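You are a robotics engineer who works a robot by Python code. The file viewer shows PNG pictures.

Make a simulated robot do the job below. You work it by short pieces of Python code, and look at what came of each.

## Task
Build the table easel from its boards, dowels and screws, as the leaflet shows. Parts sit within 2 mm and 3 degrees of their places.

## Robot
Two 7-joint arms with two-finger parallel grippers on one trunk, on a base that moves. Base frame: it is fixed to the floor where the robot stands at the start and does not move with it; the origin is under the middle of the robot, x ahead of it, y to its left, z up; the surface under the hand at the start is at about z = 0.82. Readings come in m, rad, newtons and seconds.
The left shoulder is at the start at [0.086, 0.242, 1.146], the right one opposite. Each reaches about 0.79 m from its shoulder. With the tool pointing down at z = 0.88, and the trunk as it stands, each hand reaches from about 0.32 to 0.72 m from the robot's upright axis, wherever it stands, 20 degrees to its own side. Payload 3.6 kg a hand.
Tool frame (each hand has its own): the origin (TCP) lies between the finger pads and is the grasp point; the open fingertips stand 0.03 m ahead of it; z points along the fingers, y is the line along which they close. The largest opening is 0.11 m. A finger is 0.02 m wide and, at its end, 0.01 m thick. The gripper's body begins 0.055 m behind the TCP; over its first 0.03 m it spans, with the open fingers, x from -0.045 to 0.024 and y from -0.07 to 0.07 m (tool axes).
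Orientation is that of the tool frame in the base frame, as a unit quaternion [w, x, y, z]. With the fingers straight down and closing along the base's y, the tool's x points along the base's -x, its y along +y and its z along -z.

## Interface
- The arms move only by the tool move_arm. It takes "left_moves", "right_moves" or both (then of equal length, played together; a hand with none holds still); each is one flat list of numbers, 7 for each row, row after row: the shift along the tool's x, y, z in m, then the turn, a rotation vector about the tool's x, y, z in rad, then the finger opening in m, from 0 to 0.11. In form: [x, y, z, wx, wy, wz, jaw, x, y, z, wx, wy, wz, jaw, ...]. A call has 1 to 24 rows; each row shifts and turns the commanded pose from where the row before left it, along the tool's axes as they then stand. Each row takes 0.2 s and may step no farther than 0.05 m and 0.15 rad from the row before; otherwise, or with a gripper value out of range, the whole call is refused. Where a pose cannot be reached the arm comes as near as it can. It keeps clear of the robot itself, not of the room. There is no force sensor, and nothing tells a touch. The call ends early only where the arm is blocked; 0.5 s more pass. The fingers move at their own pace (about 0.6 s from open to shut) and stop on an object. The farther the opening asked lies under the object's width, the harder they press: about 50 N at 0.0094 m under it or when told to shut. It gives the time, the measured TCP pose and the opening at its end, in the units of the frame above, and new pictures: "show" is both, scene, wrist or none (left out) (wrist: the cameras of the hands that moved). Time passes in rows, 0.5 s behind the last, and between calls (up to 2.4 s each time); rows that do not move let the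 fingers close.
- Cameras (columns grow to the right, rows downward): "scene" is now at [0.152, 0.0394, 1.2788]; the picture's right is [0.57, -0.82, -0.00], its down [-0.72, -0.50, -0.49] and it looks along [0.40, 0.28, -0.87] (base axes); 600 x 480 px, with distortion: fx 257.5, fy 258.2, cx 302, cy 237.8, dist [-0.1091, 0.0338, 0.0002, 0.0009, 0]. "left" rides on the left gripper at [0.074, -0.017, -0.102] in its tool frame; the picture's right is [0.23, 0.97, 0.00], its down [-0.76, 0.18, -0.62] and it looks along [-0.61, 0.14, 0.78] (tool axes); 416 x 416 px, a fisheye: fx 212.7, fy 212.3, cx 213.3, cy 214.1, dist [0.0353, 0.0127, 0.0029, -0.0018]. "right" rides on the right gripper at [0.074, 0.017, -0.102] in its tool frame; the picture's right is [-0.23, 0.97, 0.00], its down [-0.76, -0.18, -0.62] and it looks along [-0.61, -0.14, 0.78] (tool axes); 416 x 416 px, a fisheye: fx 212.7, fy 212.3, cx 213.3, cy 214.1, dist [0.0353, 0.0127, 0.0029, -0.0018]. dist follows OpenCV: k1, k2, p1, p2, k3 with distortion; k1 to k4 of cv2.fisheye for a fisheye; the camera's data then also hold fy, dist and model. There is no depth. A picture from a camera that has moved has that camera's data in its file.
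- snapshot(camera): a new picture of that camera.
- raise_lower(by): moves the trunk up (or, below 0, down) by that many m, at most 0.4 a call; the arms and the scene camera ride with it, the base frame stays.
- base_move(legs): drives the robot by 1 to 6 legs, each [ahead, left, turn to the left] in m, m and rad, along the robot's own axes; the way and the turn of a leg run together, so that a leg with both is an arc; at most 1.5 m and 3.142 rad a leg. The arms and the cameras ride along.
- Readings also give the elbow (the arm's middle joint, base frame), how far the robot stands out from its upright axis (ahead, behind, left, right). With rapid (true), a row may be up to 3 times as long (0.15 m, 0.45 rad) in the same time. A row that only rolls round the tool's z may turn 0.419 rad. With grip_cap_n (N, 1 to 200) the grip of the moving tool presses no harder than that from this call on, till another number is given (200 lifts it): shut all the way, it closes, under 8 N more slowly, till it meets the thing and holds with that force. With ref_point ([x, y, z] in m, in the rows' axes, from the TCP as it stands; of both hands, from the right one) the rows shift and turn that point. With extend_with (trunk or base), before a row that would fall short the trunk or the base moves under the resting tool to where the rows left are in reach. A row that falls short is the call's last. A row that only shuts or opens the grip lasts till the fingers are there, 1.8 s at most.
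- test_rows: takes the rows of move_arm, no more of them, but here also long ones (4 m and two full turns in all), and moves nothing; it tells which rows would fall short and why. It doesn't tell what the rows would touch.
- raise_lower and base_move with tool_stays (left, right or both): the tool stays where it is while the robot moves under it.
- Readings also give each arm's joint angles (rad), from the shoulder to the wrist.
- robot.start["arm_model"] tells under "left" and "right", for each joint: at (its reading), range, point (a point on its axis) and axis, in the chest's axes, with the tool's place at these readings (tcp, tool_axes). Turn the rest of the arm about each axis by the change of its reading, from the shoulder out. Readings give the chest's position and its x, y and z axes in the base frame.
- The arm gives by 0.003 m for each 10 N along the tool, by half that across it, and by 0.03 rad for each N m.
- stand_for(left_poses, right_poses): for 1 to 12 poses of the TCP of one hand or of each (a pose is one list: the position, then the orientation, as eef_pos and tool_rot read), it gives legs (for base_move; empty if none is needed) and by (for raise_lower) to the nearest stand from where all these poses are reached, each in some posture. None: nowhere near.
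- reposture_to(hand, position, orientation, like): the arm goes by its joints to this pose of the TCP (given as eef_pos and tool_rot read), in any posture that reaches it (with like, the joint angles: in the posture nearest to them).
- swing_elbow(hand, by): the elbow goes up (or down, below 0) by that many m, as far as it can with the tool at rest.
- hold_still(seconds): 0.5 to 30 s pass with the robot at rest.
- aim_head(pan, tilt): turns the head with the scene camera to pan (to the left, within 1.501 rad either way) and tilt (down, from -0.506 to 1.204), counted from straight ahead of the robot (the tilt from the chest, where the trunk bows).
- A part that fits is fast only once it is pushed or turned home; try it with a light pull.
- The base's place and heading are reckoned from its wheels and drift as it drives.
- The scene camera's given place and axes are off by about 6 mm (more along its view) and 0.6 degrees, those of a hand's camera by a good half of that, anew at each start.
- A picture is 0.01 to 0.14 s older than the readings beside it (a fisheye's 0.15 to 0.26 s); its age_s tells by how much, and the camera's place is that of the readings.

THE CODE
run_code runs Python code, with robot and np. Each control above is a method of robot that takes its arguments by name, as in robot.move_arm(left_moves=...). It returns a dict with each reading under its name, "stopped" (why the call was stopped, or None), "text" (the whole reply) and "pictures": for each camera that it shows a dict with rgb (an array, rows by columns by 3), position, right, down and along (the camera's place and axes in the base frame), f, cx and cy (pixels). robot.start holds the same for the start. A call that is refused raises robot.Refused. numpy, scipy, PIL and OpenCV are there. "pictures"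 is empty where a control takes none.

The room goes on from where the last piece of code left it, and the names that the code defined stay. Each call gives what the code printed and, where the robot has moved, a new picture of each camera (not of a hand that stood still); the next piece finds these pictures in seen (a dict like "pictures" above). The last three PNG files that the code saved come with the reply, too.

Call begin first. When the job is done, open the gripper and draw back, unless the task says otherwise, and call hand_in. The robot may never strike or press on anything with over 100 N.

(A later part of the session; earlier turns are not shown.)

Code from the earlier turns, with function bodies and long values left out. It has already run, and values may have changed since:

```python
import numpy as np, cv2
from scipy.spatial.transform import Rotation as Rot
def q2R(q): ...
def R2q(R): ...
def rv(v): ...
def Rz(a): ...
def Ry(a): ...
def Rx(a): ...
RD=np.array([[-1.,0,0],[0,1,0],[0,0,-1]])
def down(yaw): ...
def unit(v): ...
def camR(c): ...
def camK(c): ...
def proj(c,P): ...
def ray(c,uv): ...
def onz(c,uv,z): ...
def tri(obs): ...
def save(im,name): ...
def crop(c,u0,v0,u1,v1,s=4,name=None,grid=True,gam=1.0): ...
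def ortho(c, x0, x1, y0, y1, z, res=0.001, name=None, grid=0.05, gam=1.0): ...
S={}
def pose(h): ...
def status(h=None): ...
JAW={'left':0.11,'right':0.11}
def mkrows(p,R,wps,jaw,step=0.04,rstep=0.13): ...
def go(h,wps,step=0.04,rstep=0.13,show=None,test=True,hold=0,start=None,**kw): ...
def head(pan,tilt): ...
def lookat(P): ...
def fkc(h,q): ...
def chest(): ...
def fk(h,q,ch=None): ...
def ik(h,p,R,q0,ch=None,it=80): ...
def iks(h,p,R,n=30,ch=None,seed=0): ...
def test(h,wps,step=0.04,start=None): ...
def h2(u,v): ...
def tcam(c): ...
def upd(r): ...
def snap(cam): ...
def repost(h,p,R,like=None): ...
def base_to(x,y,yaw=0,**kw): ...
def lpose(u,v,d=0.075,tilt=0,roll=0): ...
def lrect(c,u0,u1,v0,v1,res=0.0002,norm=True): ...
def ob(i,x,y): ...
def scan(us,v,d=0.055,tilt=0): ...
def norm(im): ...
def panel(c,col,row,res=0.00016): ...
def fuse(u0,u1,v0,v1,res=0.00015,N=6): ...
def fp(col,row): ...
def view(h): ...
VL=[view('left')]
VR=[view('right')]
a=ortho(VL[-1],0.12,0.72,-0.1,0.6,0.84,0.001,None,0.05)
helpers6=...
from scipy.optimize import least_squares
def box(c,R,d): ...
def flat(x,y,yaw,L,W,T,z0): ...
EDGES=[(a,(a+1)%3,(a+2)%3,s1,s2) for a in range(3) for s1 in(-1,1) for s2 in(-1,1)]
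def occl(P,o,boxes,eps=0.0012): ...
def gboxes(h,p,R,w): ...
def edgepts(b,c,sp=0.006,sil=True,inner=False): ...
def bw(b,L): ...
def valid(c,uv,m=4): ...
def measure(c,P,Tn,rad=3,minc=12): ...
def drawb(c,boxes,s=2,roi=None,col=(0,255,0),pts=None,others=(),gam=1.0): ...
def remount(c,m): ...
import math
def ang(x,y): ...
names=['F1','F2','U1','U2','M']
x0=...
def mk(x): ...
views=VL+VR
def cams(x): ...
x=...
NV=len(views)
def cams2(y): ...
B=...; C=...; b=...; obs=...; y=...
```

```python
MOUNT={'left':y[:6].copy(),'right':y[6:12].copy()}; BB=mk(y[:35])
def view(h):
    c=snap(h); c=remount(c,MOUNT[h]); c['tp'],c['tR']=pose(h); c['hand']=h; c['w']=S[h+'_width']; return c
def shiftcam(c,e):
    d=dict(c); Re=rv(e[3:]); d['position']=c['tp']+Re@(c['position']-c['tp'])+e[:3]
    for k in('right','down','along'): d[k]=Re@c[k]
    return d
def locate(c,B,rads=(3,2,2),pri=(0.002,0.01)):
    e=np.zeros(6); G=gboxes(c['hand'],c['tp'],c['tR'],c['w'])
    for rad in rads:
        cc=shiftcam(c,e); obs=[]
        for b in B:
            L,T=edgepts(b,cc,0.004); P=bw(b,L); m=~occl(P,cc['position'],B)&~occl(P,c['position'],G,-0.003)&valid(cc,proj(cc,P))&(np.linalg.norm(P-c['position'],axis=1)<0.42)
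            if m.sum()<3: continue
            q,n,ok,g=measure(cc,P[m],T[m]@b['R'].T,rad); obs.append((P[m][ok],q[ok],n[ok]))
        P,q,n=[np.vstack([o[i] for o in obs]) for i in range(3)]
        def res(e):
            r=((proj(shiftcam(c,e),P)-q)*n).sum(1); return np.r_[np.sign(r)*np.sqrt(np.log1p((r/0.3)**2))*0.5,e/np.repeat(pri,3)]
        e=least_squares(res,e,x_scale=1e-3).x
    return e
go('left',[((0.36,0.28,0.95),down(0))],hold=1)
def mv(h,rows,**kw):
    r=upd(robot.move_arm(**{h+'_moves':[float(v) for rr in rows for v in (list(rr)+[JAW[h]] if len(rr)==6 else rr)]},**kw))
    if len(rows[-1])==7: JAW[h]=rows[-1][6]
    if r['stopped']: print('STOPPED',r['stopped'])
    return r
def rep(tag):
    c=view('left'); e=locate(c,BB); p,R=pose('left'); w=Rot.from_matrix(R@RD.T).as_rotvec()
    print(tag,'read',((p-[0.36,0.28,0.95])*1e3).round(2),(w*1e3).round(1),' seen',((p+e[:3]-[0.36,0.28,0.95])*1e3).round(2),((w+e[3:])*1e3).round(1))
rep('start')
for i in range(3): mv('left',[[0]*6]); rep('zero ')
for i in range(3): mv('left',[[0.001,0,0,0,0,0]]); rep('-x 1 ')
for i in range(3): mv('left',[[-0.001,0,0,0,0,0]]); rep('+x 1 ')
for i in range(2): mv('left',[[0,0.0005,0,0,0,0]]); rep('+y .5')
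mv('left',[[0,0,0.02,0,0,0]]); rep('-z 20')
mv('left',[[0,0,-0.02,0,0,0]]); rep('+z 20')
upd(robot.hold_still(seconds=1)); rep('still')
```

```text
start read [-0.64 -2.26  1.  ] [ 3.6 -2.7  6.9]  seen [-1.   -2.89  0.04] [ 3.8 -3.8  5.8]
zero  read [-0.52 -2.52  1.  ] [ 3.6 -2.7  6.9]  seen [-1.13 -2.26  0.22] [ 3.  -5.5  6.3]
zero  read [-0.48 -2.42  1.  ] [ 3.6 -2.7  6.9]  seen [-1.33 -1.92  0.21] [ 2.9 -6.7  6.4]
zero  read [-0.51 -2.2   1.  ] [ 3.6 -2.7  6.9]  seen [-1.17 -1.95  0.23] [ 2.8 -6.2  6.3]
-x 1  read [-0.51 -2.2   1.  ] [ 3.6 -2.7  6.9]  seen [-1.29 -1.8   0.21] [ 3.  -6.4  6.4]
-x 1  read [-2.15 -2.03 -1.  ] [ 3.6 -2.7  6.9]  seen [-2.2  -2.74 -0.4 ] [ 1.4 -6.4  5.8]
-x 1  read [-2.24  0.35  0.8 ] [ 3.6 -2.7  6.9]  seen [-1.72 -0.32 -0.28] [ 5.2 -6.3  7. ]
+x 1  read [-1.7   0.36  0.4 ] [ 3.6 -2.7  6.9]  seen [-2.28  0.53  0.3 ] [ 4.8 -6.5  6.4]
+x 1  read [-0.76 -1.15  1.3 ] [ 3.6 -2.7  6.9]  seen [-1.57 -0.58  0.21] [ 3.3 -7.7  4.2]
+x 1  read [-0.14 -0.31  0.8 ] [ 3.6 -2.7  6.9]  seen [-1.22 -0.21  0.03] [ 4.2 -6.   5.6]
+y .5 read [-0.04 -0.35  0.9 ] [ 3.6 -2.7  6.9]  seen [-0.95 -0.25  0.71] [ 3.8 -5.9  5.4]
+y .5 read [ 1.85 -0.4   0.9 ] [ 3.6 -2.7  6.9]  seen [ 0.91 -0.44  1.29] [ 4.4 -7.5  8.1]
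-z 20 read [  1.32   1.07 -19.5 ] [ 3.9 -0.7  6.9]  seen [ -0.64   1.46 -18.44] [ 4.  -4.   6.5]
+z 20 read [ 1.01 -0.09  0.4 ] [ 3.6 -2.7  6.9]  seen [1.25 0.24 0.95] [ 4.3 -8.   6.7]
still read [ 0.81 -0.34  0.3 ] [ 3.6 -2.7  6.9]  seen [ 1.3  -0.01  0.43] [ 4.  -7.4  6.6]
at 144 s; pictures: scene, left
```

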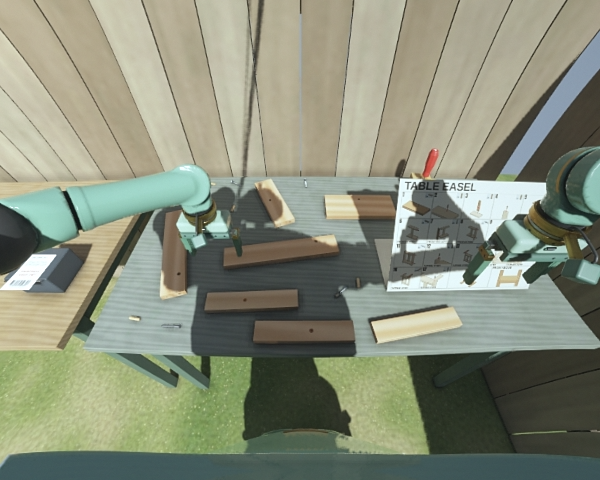

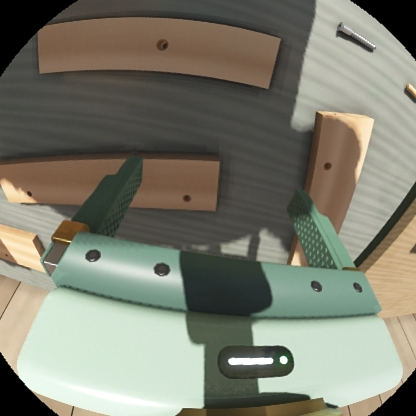

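```python
CV=cams2(y)
def face(c,b,ax,sgn,ua,res=0.0002,mar=0.004):
    # picture of the face of box b with normal sgn*axis ax; columns run along +axis ua, rows down along -va
    va=3-ax-ua; hu=b['d'][ua]/2+mar; hv=b['d'][va]/2+mar
    us=np.arange(-hu,hu,res); vs=np.arange(hv,-hv,-res); V,U=np.meshgrid(vs,us,indexing='ij')
    P=b['c']+b['R'][:,ax]*sgn*b['d'][ax]/2+U.reshape(-1,1)*b['R'][:,ua]+V.reshape(-1,1)*b['R'][:,va]
    uv=proj(c,P).reshape(len(vs),len(us),2).astype(np.float32)
    return cv2.remap(c['rgb'],uv[...,0],uv[...,1],cv2.INTER_CUBIC)
def bestviews(C,b,ax,sgn,n=3):
    f=b['c']+b['R'][:,ax]*sgn*b['d'][ax]/2; o=[]
    for i,c in enumerate(C):
        d=c['position']-f; cs=sgn*d@b['R'][:,ax]/np.linalg.norm(d)
        if cs>0.1 and valid(c,proj(c,f),12)[0] and not occl(f[None],c['position'],gboxes(c['hand'],c['tp'],c['tR'],0.11),-0.004)[0]: o.append((np.linalg.norm(d)/cs,i))
    return [i for _,i in sorted(o)[:n]]
rows=[]
for bi in (3,2,4):
    for sg in (-1,1):
        ii=bestviews(CV,BB[bi],0,sg); print(names[bi],sg,ii)
        ims=[cv2.copyMakeBorder(face(CV[i],BB[bi],0,sg,1),0,0,0,100,0)[:125,:380] if True else 0 for i in ii]
        ims=[cv2.copyMakeBorder(im,0,0,0,380-im.shape[1],0) for im in ims]
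        ims+=[np.zeros((125,380,3),np.uint8)]*(3-len(ims)); rows.append(np.hstack(ims))
save((255*(np.vstack(rows)/255.)**0.8).astype(np.uint8),'a.png')
```

```text
U2 -1 [9, 0, 21]
U2 1 []
U1 -1 [10, 2, 1]
U1 1 []
M -1 [4, 13, 5]
M 1 []
at 144 s; pictures: a.png
```

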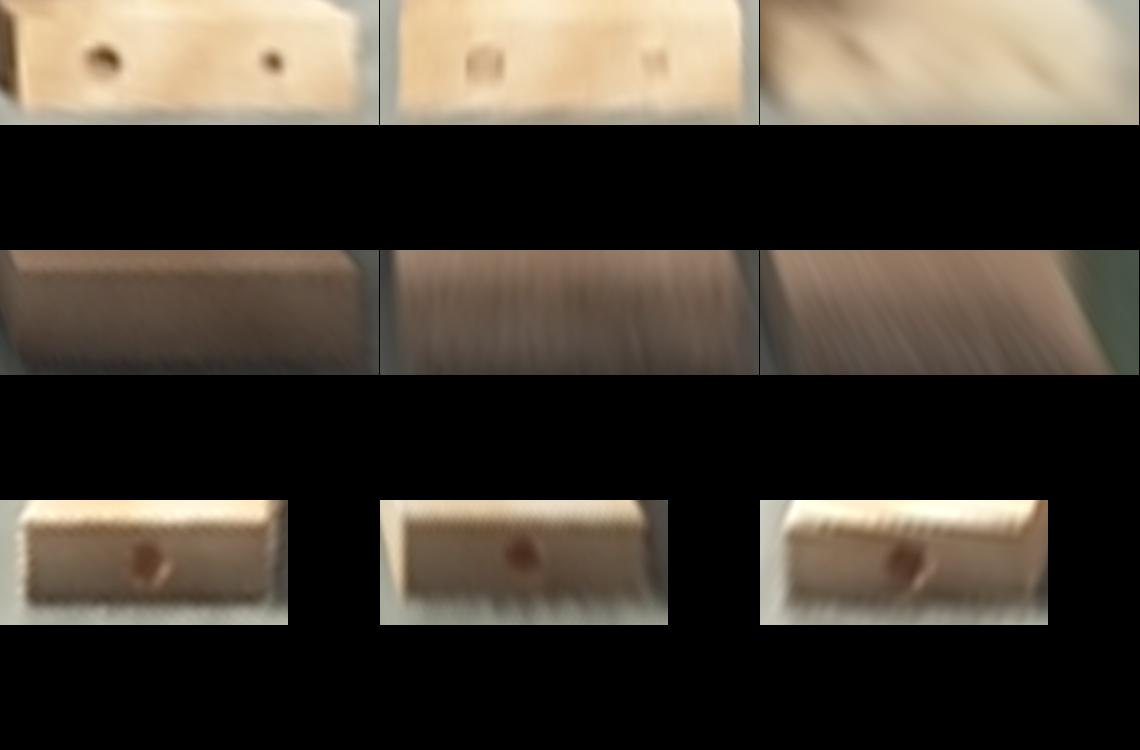

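```python
helpers7 = r'''
def patch(c,P,ex,ey,half=0.012,res=0.0001):
    s=np.arange(-half,half+1e-9,res); V,U=np.meshgrid(-s,s,indexing='ij')
    Q=np.array(P)+U.reshape(-1,1)*np.array(ex)+V.reshape(-1,1)*np.array(ey)
    uv=proj(c,Q).reshape(len(s),len(s),2).astype(np.float32)
    return cv2.remap(c['rgb'],uv[...,0],uv[...,1],cv2.INTER_CUBIC)
def circle(c,P,ex,ey,r,search=0.004):
    # rim of a hole of radius r near P in the plane (ex,ey); gives the centre, score and patch
    res=0.0001; half=search+r+0.003; im=patch(c,P,ex,ey,half,res); g=np.log(im.astype(np.float32).mean(2)+8)
    n=int((r+0.002)/res); yy,xx=np.mgrid[-n:n+1,-n:n+1]; d=np.hypot(xx,yy)*res-r
    k=(d*np.exp(-0.5*(d/0.0006)**2)).astype(np.float32); k[d>0]/=k[d>0].sum(); k[d<0]/=-k[d<0].sum()
    sc=cv2.filter2D(g,-1,k); m=int(search/res); h=im.shape[0]//2
    sub=sc[h-m:h+m+1,h-m:h+m+1]; i,j=np.unravel_index(sub.argmax(),sub.shape)
    du=(j-m)*res; dv=-(i-m)*res
    im=im.copy(); 
    for a in np.linspace(0,2*np.pi,24,endpoint=False):
        im[int(round(h+i-m+r/res*np.sin(a))),int(round(h+j-m+r/res*np.cos(a)))]=(0,255,0)
    return np.array(P)+du*np.array(ex)+dv*np.array(ey),float(sub.max()),im
def hcat(ims,pad=4):
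    H=max(i.shape[0] for i in ims); return np.hstack([cv2.copyMakeBorder(i,0,H-i.shape[0],0,pad,0) for i in ims])
def vcat(ims,pad=4):
    W=max(i.shape[1] for i in ims); return np.vstack([cv2.copyMakeBorder(i,0,pad,0,W-i.shape[1],0) for i in ims])
'''
open('helpers7.py','w').write(helpers7); exec(helpers7)
guess={'F1':[(0.275,0.208)],'F2':[(0.195,0.037)],'U1':[(0.436,0.260),(0.479,0.018)],'U2':[(0.35,0.411),(0.586,0.486)]}
rows=[]
for nme,gs in guess.items():
    b=BB[names.index(nme)]
    for g in gs:
        P=np.array([*g,b['c'][2]+b['d'][2]/2]); o=[]
        for i,c in enumerate(CV):
            d=c['position']-P
            if valid(c,proj(c,P),12)[0] and not occl(P[None],c['position'],gboxes(c['hand'],c['tp'],c['tR'],0.11),-0.008)[0]: o.append(((d@d)/d[2],i))
        ims=[];out=[]
        for _,i in sorted(o)[:5]:
            Q,s_,im=circle(CV[i],P,b['R'][:,0],b['R'][:,1],0.0048); ims.append(im[20:-20,20:-20]); out.append(((Q-b['c'])@b['R'])[:2]*1000)
        print(nme,np.round(out,1).tolist()); rows.append(hcat(ims))
save(vcat(rows),'a.png')
```

```text
F1 [[-17.4, -0.0], [-17.0, -0.2], [-17.2, -0.0], [-17.4, 0.4], [-16.6, 0.6]]
F2 [[16.9, 0.0], [17.2, 0.0], [16.7, 1.5], [16.8, 0.0], [16.9, 0.4]]
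U1 [[-135.5, 17.1], [-135.1, 16.7], [-135.8, 16.9], [-135.0, 16.8], [-134.9, 16.9]]
U1 [[110.2, 16.8], [109.9, 16.6], [110.1, 16.8]]
U2 [[-110.2, -16.8], [-109.9, -16.9], [-110.0, -17.0], [-109.9, -17.3], [-110.1, -17.3]]
U2 [[132.7, -18.1]]
at 144 s; pictures: a.png
```

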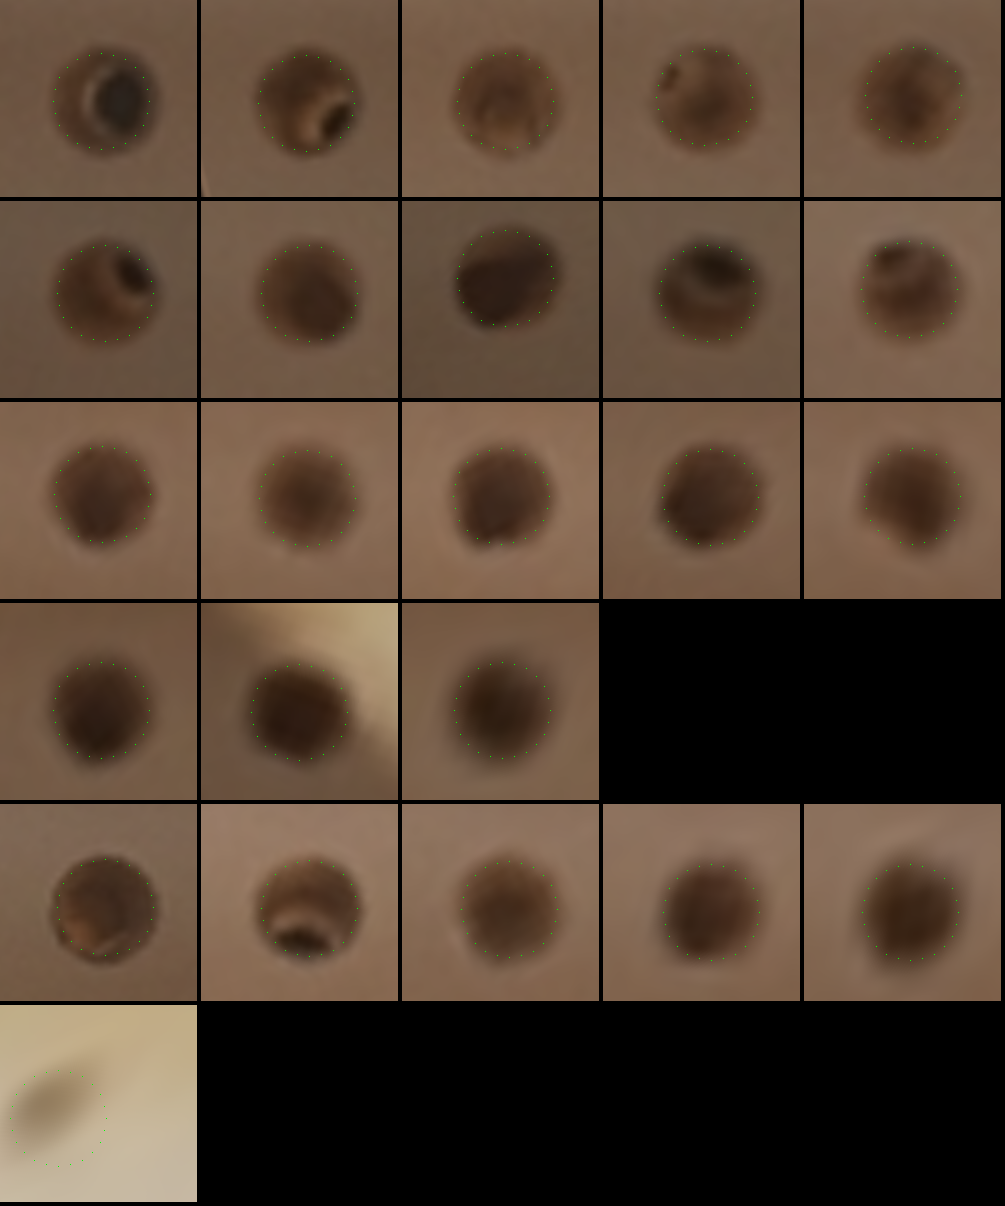

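```python
helpers8 = r'''
ZT=0.8212; TH=0.018
CMD={}
def sync(h=None):
    for hh in ([h] if h else ['left','right']): CMD[hh]=pose(hh)
def err(h):
    p,R=pose(h); return p-CMD[h][0], Rot.from_matrix(R@CMD[h][1].T).as_rotvec()
def _blend(h,a=0.3):
    d,w=err(h)
    if np.linalg.norm(d)>0.005 or np.linalg.norm(w)>0.025: print('  [%s off its aim by'%h,(d*1e3).round(1),(w*1e3).round(0),']')
    CMD[h]=(CMD[h][0]+a*d,rv(a*w)@CMD[h][1])
def go(h,wps,step=0.04,rstep=0.13,hold=1,test=True,free=True,**kw):
    p,R=CMD[h]; rows,jaw=mkrows(p,R,wps,JAW[h],step,rstep)
    rows+=[[0,0,0,0,0,0,jaw]]*hold
    if test and len(rows)>24:
        rr,_=mkrows(p,R,wps,JAW[h],0.2,0.6)
        if len(rr)<=24:
            t=robot.test_rows(**{h+'_moves':[float(x) for x in sum(rr,[])]})['text']
            if 'would fall short' in t: print('TEST:',t); raise RuntimeError('falls short')
    for i in range(0,len(rows),24):
        ch=[float(x) for x in sum(rows[i:i+24],[])]
        if test:
            t=robot.test_rows(**{h+'_moves':ch})['text']
            if 'would fall short' in t: print('TEST:',t); raise RuntimeError('falls short')
        r=upd(robot.move_arm(**{h+'_moves':ch},**kw)); JAW[h]=ch[-1]
        for w in rows[i:i+24]: p=p+R@np.array(w[:3]); R=R@rv(w[3:6])
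        CMD[h]=(p,R)
        if r['stopped']: print('STOPPED',r['stopped']); sync(h); raise RuntimeError('stopped')
    if free: _blend(h)
    return r
def rel(h,d,w=None,about=None,jaw=None,free=False,**kw):
    p,R=CMD[h]; Q=np.eye(3) if w is None else rv(w); a=p if about is None else np.array(about)
    kw.setdefault('test',False)
    return go(h,[(a+Q@(p-a)+np.array(d,float),Q@R,jaw)],free=free,**kw)
def grip(h,w,**kw):
    r=upd(robot.move_arm(**{h+'_moves':[0,0,0,0,0,0,float(w)]},**kw)); JAW[h]=w
    if r['stopped']: print('STOPPED',r['stopped'])
    return S[h+'_width']
def trunk(z,**kw):
    r=upd(robot.raise_lower(by=float(z-S['chest position'][2]),**kw)); sync()
    if r['stopped']: print('STOPPED',r['stopped'])
def drive(x,y,yaw=0,**kw):
    r=base_to(x,y,yaw,**kw); sync(); return r
def view(h):
    c=snap(h); c=remount(c,MOUNT[h]); c['tp'],c['tR']=pose(h); c['hand']=h; c['w']=S[h+'_width']
    c['G']=sum([gboxes(hh,*pose(hh),S[hh+'_width']) for hh in('left','right')],[]); return c
def xf(B,e,o):
    Q=rv(e[3:6]); return [box(o+Q@(b['c']-o)+e[:3],Q@b['R'],b['d']) for b in B]
def fit(C,B,pri=(0.02,0.02,0.001,0.003,0.003,0.1),rads=(8,5,3,2,2),others=(),o=None,inner=False,verb=True,maxd=0.6,sp=0.004):
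    # rigid fit of boxes B to the edges in views C; pri: sigmas of shift and turn (table axes)
    if isinstance(B,dict): return fit(C,[B],pri,rads,others,o,inner,verb,maxd,sp)[0]
    if isinstance(C,dict): C=[C]
    o=np.mean([b['c'] for b in B],0) if o is None else o; e=np.zeros(6); pri=np.array(pri,float)
    for rad in rads:
        Bc=xf(B,e,o); obs=[]; tot=0
        for c in C:
            Ps=[];Ts=[];P0=[]
            for b,b0 in zip(Bc,B):
                L,T=edgepts(b,c,sp,inner=inner); Ps.append(bw(b,L)); Ts.append(T@b['R'].T); P0.append(bw(b0,L))
            P,T,P0=np.vstack(Ps),np.vstack(Ts),np.vstack(P0)
            m=~occl(P,c['position'],Bc+list(others))&~occl(P,c['position'],c.get('G',[]),-0.003)&valid(c,proj(c,P))&(np.linalg.norm(P-c['position'],axis=1)<maxd)
            if m.sum()<3: continue
            q,n,ok,g=measure(c,P[m],T[m],rad); obs.append((c,P0[m][ok],q[ok],n[ok])); tot+=m.sum()
        fs=max(0.3,rad/5)
        def raw(e):
            Q=rv(e[3:]); return np.concatenate([((proj(c,o+(P-o)@Q.T+e[:3])-q)*n).sum(1) for c,P,q,n in obs])
        def res(e):
            r=raw(e); return np.r_[np.sign(r)*np.sqrt(np.log1p((r/fs)**2))*0.5,e/pri]
        sol=least_squares(res,e,x_scale=np.r_[[1e-3]*3,[5e-3]*3]); e=sol.x
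    r=raw(e); sd=np.sqrt(np.diag(np.linalg.inv(sol.jac.T@sol.jac)))
    if verb: print('  fit n %d/%d med %.2f in %.2f'%(len(r),tot,np.median(np.abs(r)),(np.abs(r)<0.6).mean()),'e',(e*1e3).round(1),'sd',(sd*1e3).round(1))
    return xf(B,e,o)
def yawof(v): return float(np.degrees(np.arctan2(v[1],v[0])))
def totool(b,c): return box((b['c']-c['tp'])@c['tR'],c['tR'].T@b['R'],b['d'])
def fromtool(b,p,R): return box(p+R@b['c'],R@b['R'],b['d'])
'''
open('helpers8.py','w').write(helpers8); exec(helpers8)
sync()
DIM={'F':(0.24,0.05,TH),'U':(0.343,0.068,TH),'M':(0.227,0.05,TH)}
PT={n:box([*BB[i]['c'][:2],ZT+TH/2],BB[i]['R'],DIM[n[0]]) for i,n in enumerate(names)}
b=PT['U1']; ya=yawof(b['R'][:,0])
go('left',[((b['c'][0],b['c'][1],0.92),down(ya),0.10)],hold=2)
c=view('left'); b=fit(c,b); PT['U1']=b; print(b['c'],yawof(b['R'][:,0])); status('left'); print(err('left'))
save(drawb(c,[b],2),'a.png')
```

```text
TEST: left hand would fall short: row 10, 11 (row 10: the arm is stretched; short by 0.009 m and 0.07 rad; the last pose is in reach with the trunk moved by -0.15 m; with extend_with the robot looks for a place from which the rows are in reach)
Traceback (most recent call last):
  File "code33", line 83, in <module>
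    go('left',[((b['c'][0],b['c'][1],0.92),down(ya),0.10)],hold=2)
    ~~^^^^^^^^^^^^^^^^^^^^^^^^^^^^^^^^^^^^^^^^^^^^^^^^^^^^^^^^^^^^
RuntimeError: falls short
at 144 s; pictures: scene
```

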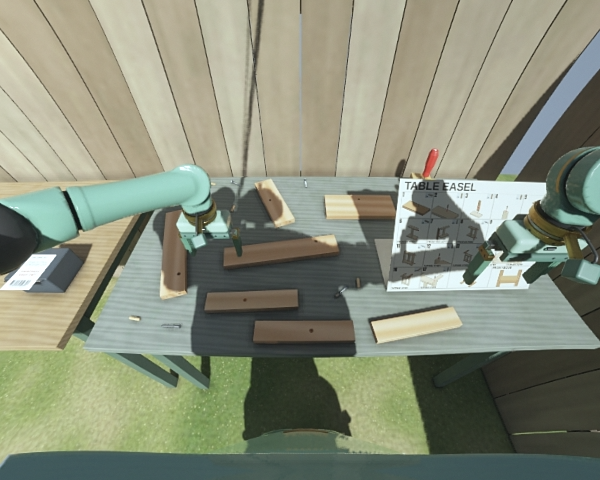

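```python
go('right',[((0.15,-0.36,1.10),down(-20))])
drive(-0.05,0.10,0)
b=PT['U1']; ya=yawof(b['R'][:,0])
go('left',[((b['c'][0],b['c'][1],0.92),down(ya),0.10)],hold=2)
c=view('left'); b=fit(c,b,rads=(12,8,5,3,2)); PT['U1']=b; print(b['c'],yawof(b['R'][:,0])); status('left'); print(err('left'))
save(drawb(c,[b],2),'a.png')
```

```text
fit n 100/100 med 0.04 in 1.00 e [ 0.4  0.1  0.8  0.1 -0.2 -1.2] sd [ 3.4 19.7  0.4  2.7  3.   1.3]
[0.4433 0.1234 0.831 ] -80.28375177231895
left p [0.4417 0.1237 0.9175] x [-0.169  0.986 -0.002] z [ 0.001 -0.002 -1.   ] w 0.1001 q [ 1.27  0.12 -1.62  1.15  1.74 -1.6   0.14] elb [0.2821 0.3546 1.183 ]
t 150.3 base [-0.0578  0.1058  0.0019] chest [-0.028   0.1015  1.2978] stopped None
(array([-0.0008,  0.0003, -0.0018]), array([-0.0011, -0.0009, -0.0005]))
at 150 s; pictures: scene, right, left, a.png
```

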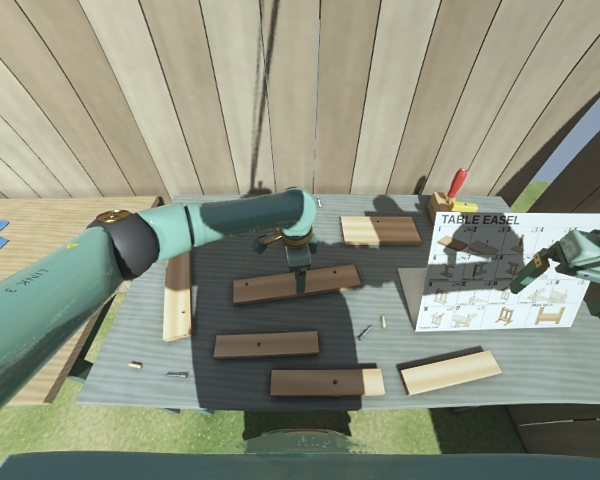

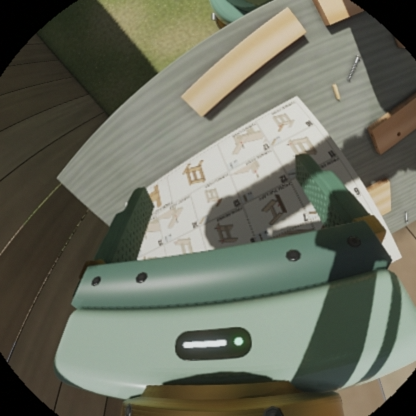

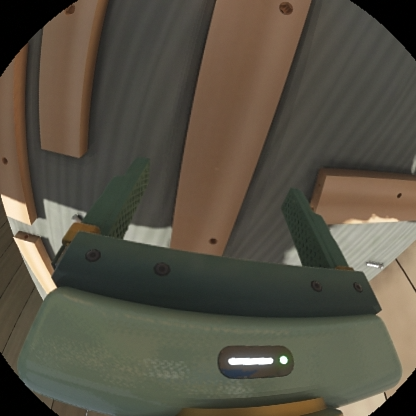

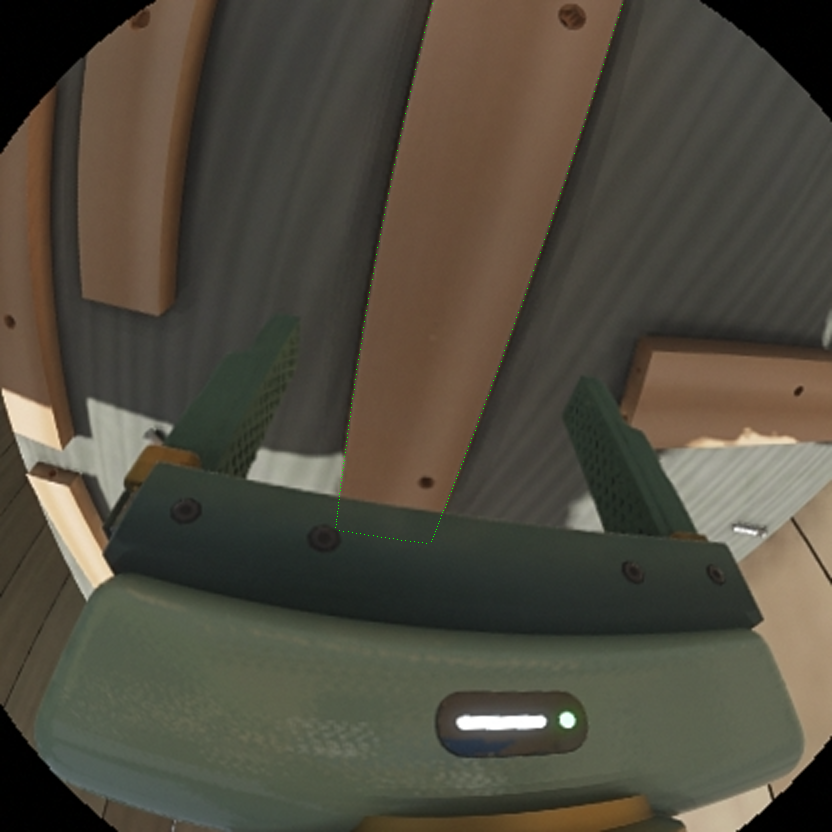

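```python
go('left',[((b['c'][0],b['c'][1],ZT+0.034),down(ya),0.10)],step=0.025)
status('left')
print(grip('left',0.0)); print(err('left'))
go('left',[((b['c'][0],b['c'][1],0.95),down(ya))],step=0.025,hold=2); status('left'); print(err('left'))
c=view('left'); p,R=pose('left'); bh=box(p+R@[0,0,0.025],b['R'],b['d']); bh=fit(c,bh,pri=(0.003,0.003,0.003,0.02,0.02,0.02),rads=(4,3,2)); t=totool(bh,c); print(t)
```

```text
left p [0.4439 0.124  0.8568] x [-0.169  0.986 -0.002] z [ 0.001 -0.002 -1.   ] w 0.1001 q [ 1.15  0.04 -1.62  0.93  1.63 -1.46 -0.01] elb [0.2655 0.3292 1.152 ]
t 152.1 base [-0.0578  0.1058  0.0019] chest [-0.0279  0.1014  1.2978] stopped None
0.0676
(array([0.0008, 0.0003, 0.0006]), array([0.002 , 0.0017, 0.0039]))
left p [0.4441 0.1226 0.9504] x [-0.174  0.985  0.002] z [-0.001  0.002 -1.   ] w 0.0676 q [ 1.33  0.14 -1.62  1.2   1.82 -1.66  0.19] elb [0.2887 0.3596 1.2038]
t 154.3 base [-0.0578  0.1058  0.0019] chest [-0.0276  0.1014  1.2974] stopped None
(array([ 0.0006, -0.0006,  0.0003]), array([0.0011, 0.0009, 0.0026]))
  fit n 48/48 med 0.04 in 1.00 e [-1.8 -0.3  0.  -0.5 -0.4  1. ] sd [ 0.6  3.   0.7  8.2 19.6  2.9]
{'c': array([ 0.    , -0.0018,  0.025 ]), 'R': array([[-1.    , -0.0039,  0.0023],
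       [-0.0039,  1.    , -0.0015],
       [-0.0022, -0.0015, -1.    ]]), 'd': array([0.343, 0.068, 0.018])}
at 154 s; pictures: scene, left
```

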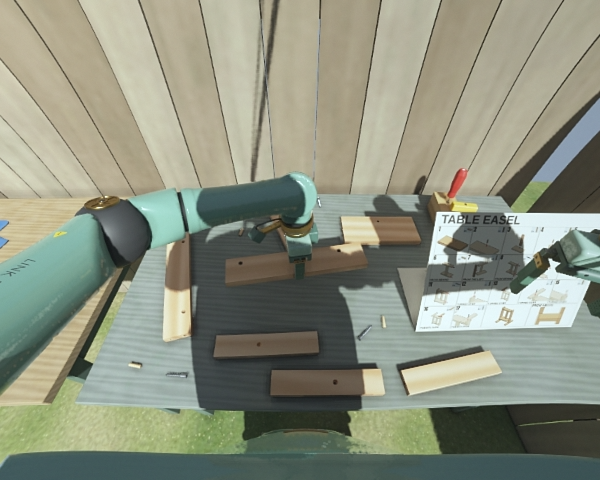

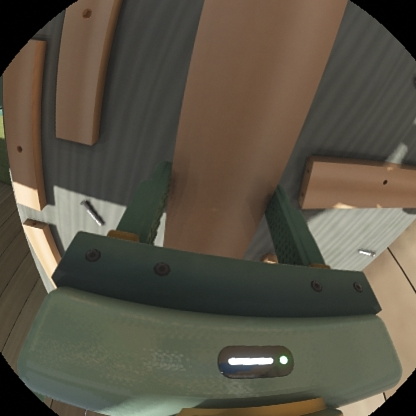

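```python
f=PT['F1']; ya=yawof(f['R'][:,0]); print(f['c'],ya)
go('left',[((f['c'][0],f['c'][1],0.93),down(ya))])
go('left',[((f['c'][0],f['c'][1],ZT+TH+0.009+0.025+0.0005),down(ya))],step=0.02,free=False); print(err('left')); status('left')
grip('left',0.09)
go('left',[((f['c'][0],f['c'][1],0.98),None),((0.3,0.42,1.02),down(-20))])
PT['U1']=box(f['c']+[0,0,TH],f['R'],DIM['U'])
go('right',[((0.2,-0.15,1.0),down(30)),((0.25,-0.06,0.93),down(90)@Ry(-35))],hold=2)
c=view('right'); PT['U1']=fit(c,PT['U1'],others=[f]); b=PT['U1']
save(vcat([face(c,b,0,1,1),drawb(c,[b],2,(0,0,416,260))]),'a.png'); print(b)
```

```text
[0.2758 0.1903 0.8302] -86.31067971115269
(array([ 0.0002, -0.0002, -0.0008]), array([ 0.0004,  0.0028, -0.0004]))
left p [0.2761 0.1901 0.8729] x [-0.064  0.998  0.001] z [-0.003  0.    -1.   ] w 0.0 q [ 1.15  0.48 -1.81  1.89  1.45 -1.55  0.49] elb [0.2449 0.4644 1.1541]
t 156.9 base [-0.0578  0.1058  0.0019] chest [-0.0278  0.1015  1.2975] stopped None
TEST: right hand would fall short: row 6, 7 (row 6: joint 4 at its end (1 is at the shoulder); short by 0.019 m and 0.087 rad; another posture of the arm reaches the last pose; with extend_with the robot looks for a place from which the rows are in reach)
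Traceback (most recent call last):
  File "code36", line 8, in <module>
    go('right',[((0.2,-0.15,1.0),down(30)),((0.25,-0.06,0.93),down(90)@Ry(-35))],hold=2)
    ~~^^^^^^^^^^^^^^^^^^^^^^^^^^^^^^^^^^^^^^^^^^^^^^^^^^^^^^^^^^^^^^^^^^^^^^^^^^^^^^^^^^
RuntimeError: falls short
at 161 s; pictures: scene, left
```

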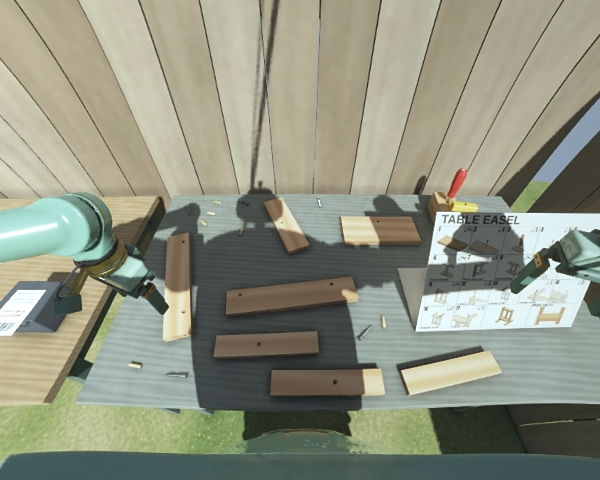

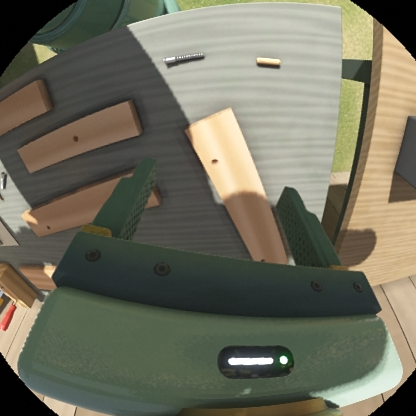

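```python
status()
c=VL[2]; c=remount(c,MOUNT['left'])
def tcamf(c):
    d=dict(c); d['position']=(c['position']-c['tp'])@c['tR']
    for k in('right','down','along'): d[k]=c[k]@c['tR']
    return d
ct=tcamf(c); print(ct['position'])
def onplane(c,uv,P,n):
    D=ray(c,uv); t=((np.array(P)-c['position'])@np.array(n))/(D@np.array(n)); return c['position']+D*t[:,None]
print(onplane(ct,[(142.5,157),(142,182),(120,232)],(0,-0.055,0),(0,1,0)))
print(onplane(ct,[(296,189),(286.5,209),(305,262)],(0,0.055,0),(0,1,0)))
pts=np.array([[sx*0.01,sy*0.055,z] for sx in(-1,1) for sy in(-1,1) for z in(0.03,0.02,0.01,0,-0.02)])
a=drawb(ct,[],5,(60,140,180,260),pts=pts); b=drawb(ct,[],5,(260,160,380,280),pts=pts)
cS=lookat(pose('left')[0])
save(hcat([a,b]),'a.png')
u,v=proj(cS,pose('left')[0])[0].astype(int); crop(cS,u-70,v-80,u+70,v+60,5,'b.png')
```

```text
left p [0.2994 0.4213 1.0198] x [-0.938  0.346  0.002] z [-0.002  0.001 -1.   ] w 0.0905 q [ 1.5   1.25 -1.73  2.18  1.85 -1.62  1.08] elb [0.113  0.6288 1.2764]
right p [ 0.2639 -0.3103  1.1004] x [-0.94   0.34  -0.004] z [ 0.003 -0.003 -1.   ] w 0.1098 q [ 1.18  1.61 -1.14  2.22  2.15 -1.86  1.56] elb [ 0.0116 -0.4508  1.3025]
t 160.9 base [-0.0578  0.1058  0.0019] chest [-0.0279  0.1015  1.2975] stopped None
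[ 0.0721 -0.0219 -0.1004]
[[ 0.0115 -0.055   0.0228]
 [-0.0087 -0.055   0.0247]
 [-0.0132 -0.055  -0.0214]]
[[ 0.0085  0.055   0.0286]
 [-0.0099  0.055   0.0276]
 [-0.0121  0.055  -0.0235]]
at 162 s; pictures: scene, a.png, b.png
```

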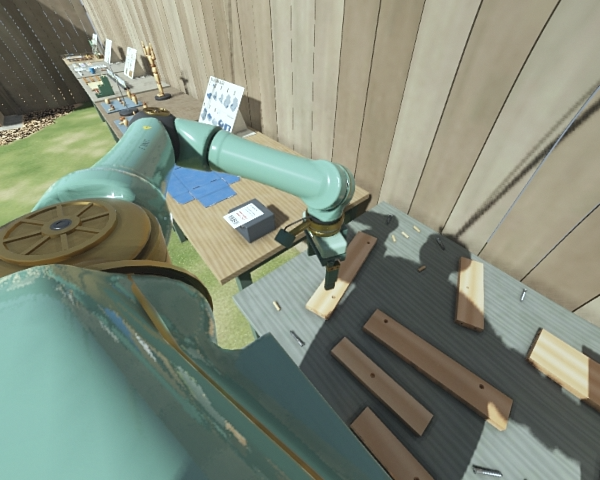

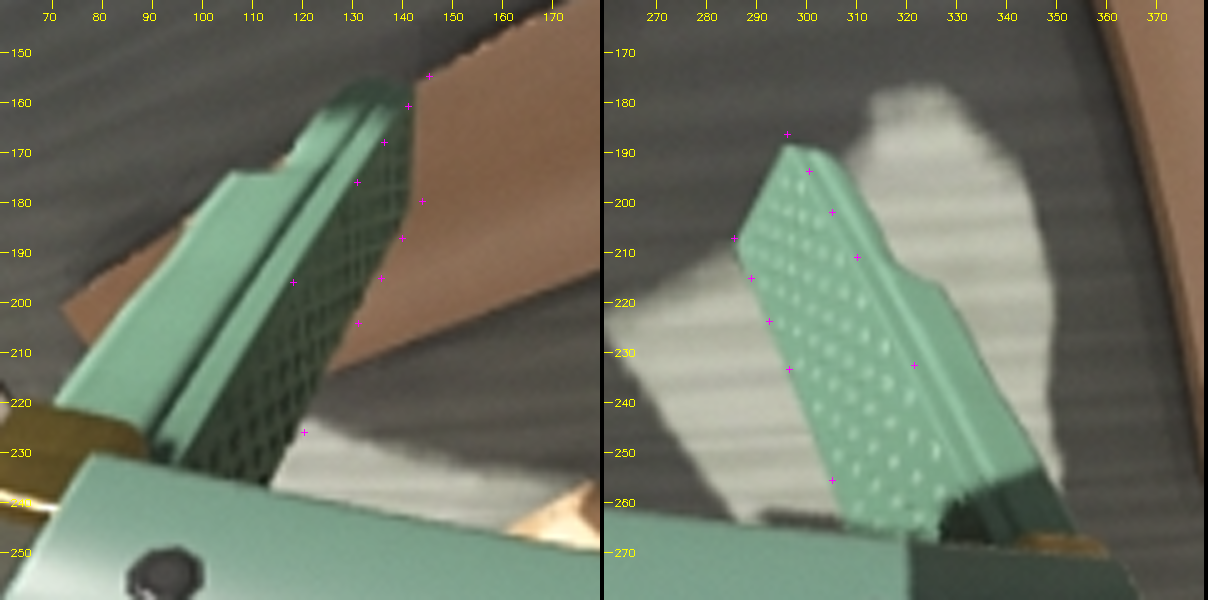

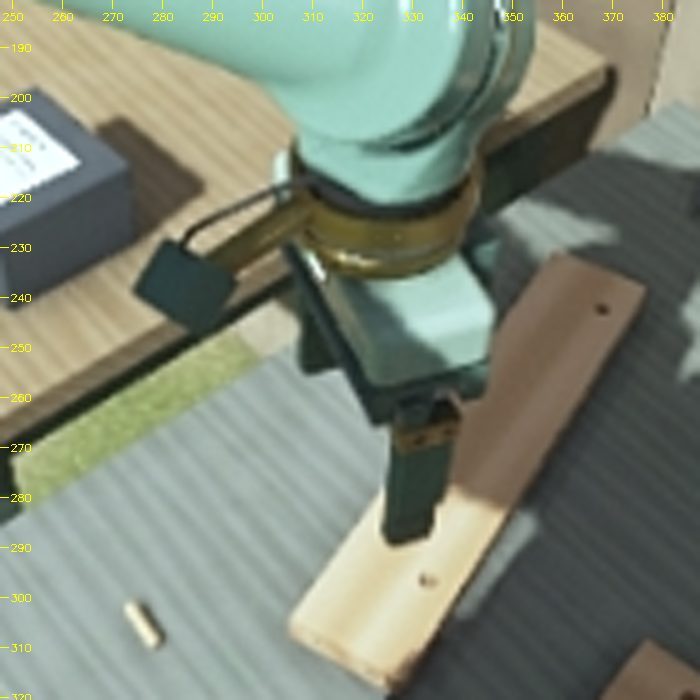

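```python
go('left',[((0.47,0.28,0.90),down(0),0.0)]); go('left',[((0.47,0.28,0.858),None)],step=0.02,hold=2)
cF=view('left')
for i in range(12):
    rel('left',(0,0,-0.0012),hold=1); d,w=err('left'); print(round(CMD['left'][0][2],4),round(pose('left')[0][2],4),(d*1e3).round(1),(w*1e3).round(1))
    if d[2]>0.003: break
for i in range(2):
    rel('left',(0,0,0),hold=1); d,w=err('left'); print('stay',round(CMD['left'][0][2],4),round(pose('left')[0][2],4))
cT=view('left')
for i in range(4):
    rel('left',(0,0,0.002),hold=1); print('up',round(CMD['left'][0][2],4),round(pose('left')[0][2],4))
go('left',[((0.47,0.28,0.90),None)])
ct=tcamf(cF); pts=np.array([[sx*0.01,0,z] for sx in(-1,1) for z in(0.03,0.02,0.01,0,-0.02,-0.04)])
save(hcat([drawb(ct,[],6,(180,140,280,270),pts=pts,gam=0.7),drawb(tcamf(cT),[],6,(180,140,280,270),gam=0.7)]),'a.png')
```

```text
0.8564 0.856 [ 1.1 -0.3 -0.4] [-2.2 -1.  -1.6]
0.8552 0.8545 [ 0.   0.7 -0.7] [-2.2 -1.  -1.6]
0.854 0.8535 [ 0.7 -0.5 -0.5] [-2.2 -1.  -1.6]
0.8528 0.853 [ 1.  -0.6  0.2] [-2.2 -1.  -1.6]
0.8516 0.8524 [0.9 1.3 0.8] [-2.2 -1.  -1.6]
0.8504 0.8501 [-0.8  0.9 -0.3] [-2.2 -1.  -1.6]
0.8492 0.8498 [-0.5  1.   0.6] [-2.2 -1.  -1.6]
0.848 0.8498 [-0.5  0.9  1.8] [-0.6 -3.4  0.3]
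0.8468 0.8498 [-0.5  0.9  3. ] [-0.6 -3.4  0.3]
stay 0.8468 0.8498
stay 0.8468 0.8498
up 0.8488 0.8498
up 0.8508 0.8499
up 0.8528 0.8528
up 0.8548 0.8561
at 174 s; pictures: scene, left, a.png
```

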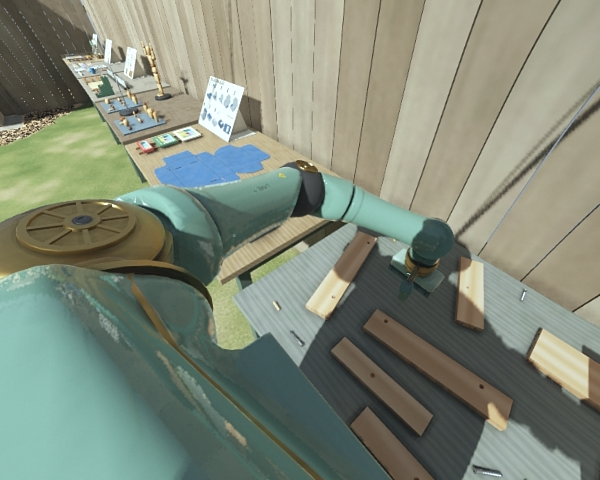

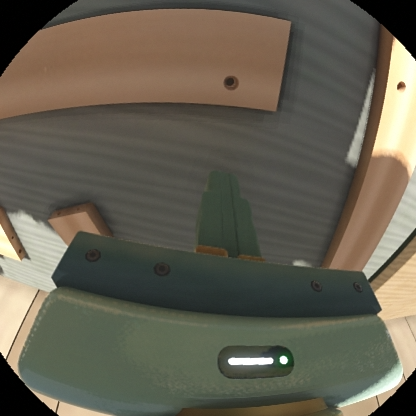

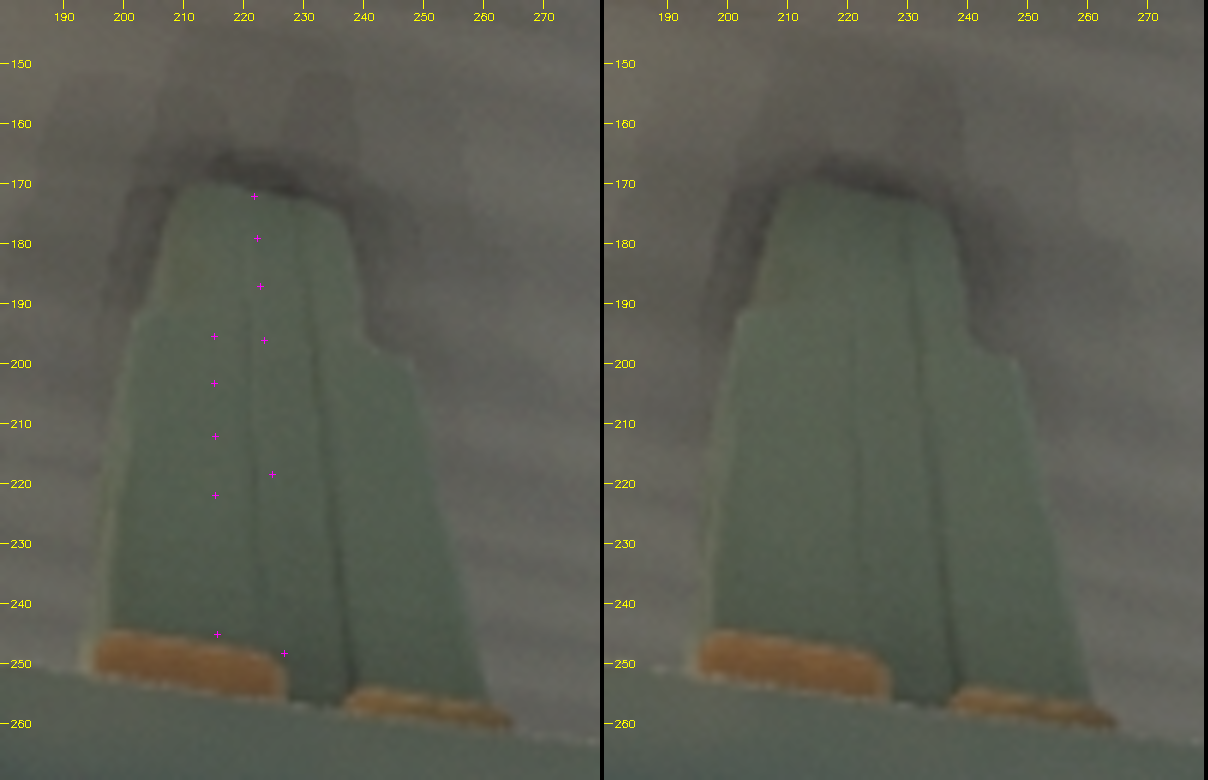

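```python
ZT=0.82
# fold the 1.2 mm height offset into the mounts
for h,V in(('left',VL),('right',VR)):
    c=V[0]; MOUNT[h][:3]+=camR(c).T@(c['tR']@np.array([0,0,0.0013]))
for k in PT: PT[k]['c'][2]=ZT+TH/2
go('left',[((0.40,0.2,1.0),down(-40),0.10)],hold=2)
c=view('left'); ortho(c,0.2,0.55,-0.1,0.4,0.838,0.0007,'o.png')
```

```text
at 176 s; pictures: scene, left, o.png
```

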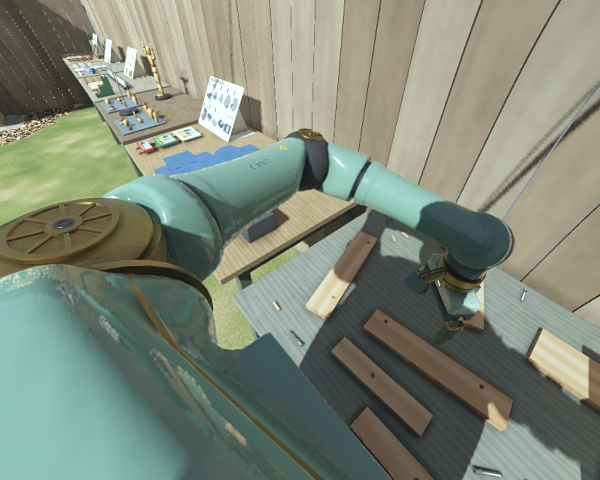

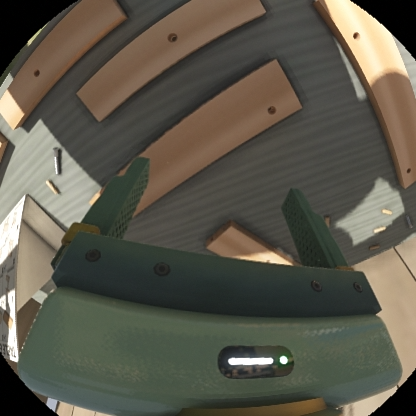

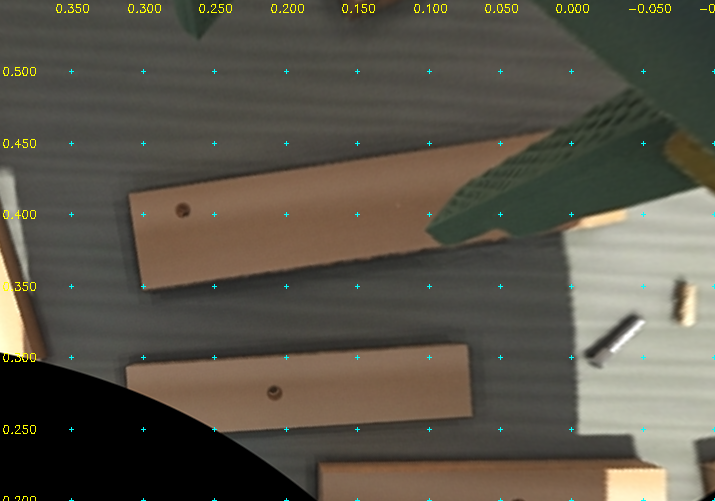

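```python
b=fit(c,flat(0.406,0.135,-81.5,*DIM['U'],ZT)); PT['U1']=b; ya=yawof(b['R'][:,0]); print(b['c'],ya)
go('left',[((b['c'][0],b['c'][1],0.90),down(ya),0.095)])
go('left',[((b['c'][0],b['c'][1],ZT+0.0315),down(ya))],step=0.02); status('left')
print(grip('left',0.0)); c0_=view('left')
def inh(tag):
    c=view('left'); p,R=pose('left'); bh=fit(c,box(p+R@[0,0,0.0225],R@RD,DIM['U']),pri=(0.003,0.003,0.005,0.02,0.02,0.02),rads=(6,4,3,2),verb=False); t=totool(bh,c)
    print(tag,S['time'],S['left_width'],(t['c']*1e3).round(1),(Rot.from_matrix(t['R']@RD).as_rotvec()*1e3).round(0)); return c
inh('gripped')
rel('left',(0,0,0.010)); c1_=inh('lifted')
upd(robot.hold_still(seconds=3)); c2_=inh('3 s')
rel('left',(-0.01,0,0)); inh('moved 1cm')
rel('left',(0.03,0,0)); c3_=inh('moved 3cm')
save(hcat([crop(cc,140,140,320,270,3,gam=0.7) for cc in (c0_,c3_)]),'a.png')
```

```text
fit n 133/133 med 0.26 in 0.95 e [ 0.9  1.6 -2.6 -1.6 -0.5 -5.3] sd [0.3 0.3 0.8 2.9 3.  2.2]
[0.4069 0.1366 0.8264] -81.80155829123912
left p [0.406  0.1364 0.85  ] x [-0.141  0.99   0.004] z [ 0.002  0.004 -1.   ] w 0.0955 q [ 1.16  0.15 -1.7   1.18  1.6  -1.45  0.11] elb [0.2658 0.3661 1.1476]
t 178.7 base [-0.0578  0.1058  0.0019] chest [-0.0288  0.1024  1.2986] stopped None
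0.0675
gripped 179.8 0.0675 [ 0.  -0.7 20.8] [-1. -3. -4.]
lifted 180.5 0.0675 [ 0.   0.4 19.9] [-1. -2. -3.]
3 s 183.5 0.0675 [ 0.   0.4 19.9] [-1. -3. -3.]
moved 1cm 184.4 0.0675 [ 0.  -0.1 21.2] [-0. -3. -5.]
moved 3cm 185.1 0.0675 [-0.  -3.7 21.6] [-1. -2. -4.]
at 185 s; pictures: scene, left, a.png
```

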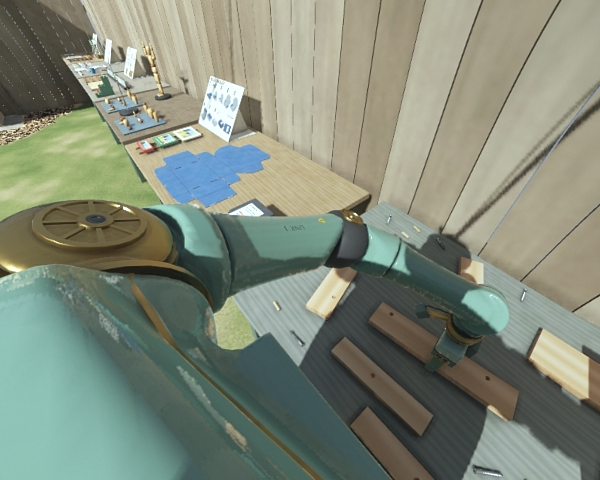

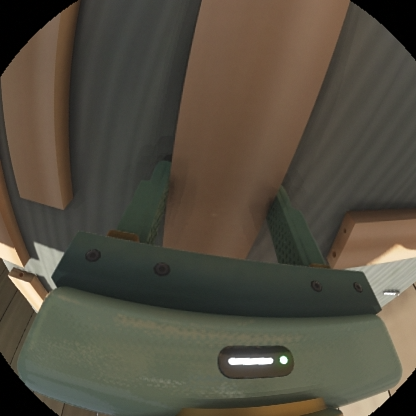

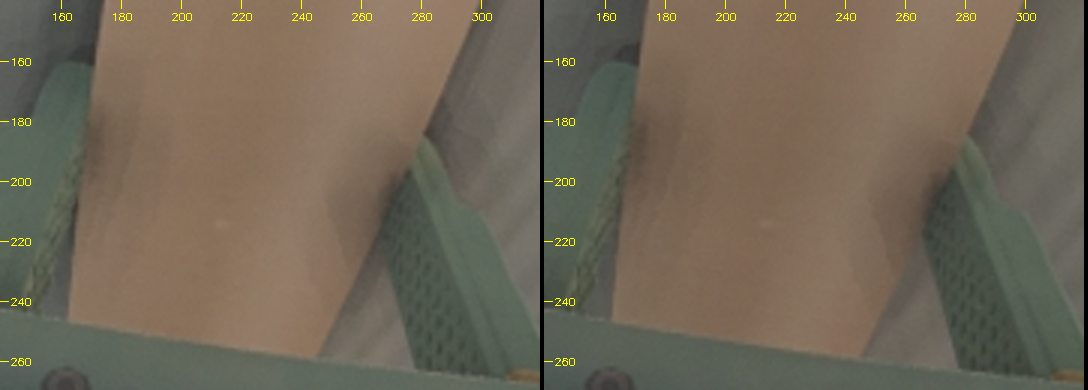

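```python
r=robot.snapshot(camera='left'); print(r.keys()); print(r['text'])
c=tcam(r['pictures']['left']); p,R=pose('left'); print((c['position']-p)@R, p)
r=rel('left',(0.04,0,0),hold=0); print(r['text'][:200]); print(S['left_width'],err('left'))
for i in range(4):
    r=robot.snapshot(camera='left'); c=tcam(r['pictures']['left']); print(r.get('time'),c['position'],c['age_s'])
r=rel('left',(-0.08,0,0),hold=0); print(S['time'],S['left_width'],err('left'))
for i in range(4):
    r=robot.snapshot(camera='left'); c=tcam(r['pictures']['left']); print(r.get('time'),c['position'],c['age_s'])
```

```text
dict_keys(['stopped', 'text', 'taken', 'pictures'])
taken
[ 0.073  -0.0203 -0.1019] [0.4284 0.1376 0.8617]
time: 185.9
left_eef_pos: [0.3917, 0.2883, 0.862]
left_tool_rot: [0.0, 0.514, 0.857, 0.002]
left_width: 0.0675
left_joint angles: [1.176, 0.016, -1.607, 0.817, 1.669, -1.459, -0.147]
left_elbow: [0.14
0.0675 (array([0.    , 0.0004, 0.0009]), array([ 0.0013, -0.0026, -0.0013]))
None [0.4386 0.2078 0.9645] 0.173
None [0.4386 0.2078 0.9645] 0.173
None [0.4386 0.2078 0.9645] 0.173
None [0.4386 0.2078 0.9645] 0.173
186.8 0.0675 (array([-0.0015,  0.001 ,  0.001 ]), array([ 0.0016,  0.0003, -0.0013]))
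None [0.3575 0.2081 0.9642] 0.189
None [0.3575 0.2081 0.9642] 0.189
None [0.3575 0.2081 0.9642] 0.189
None [0.3575 0.2081 0.9642] 0.189
at 187 s; pictures: scene, left
```

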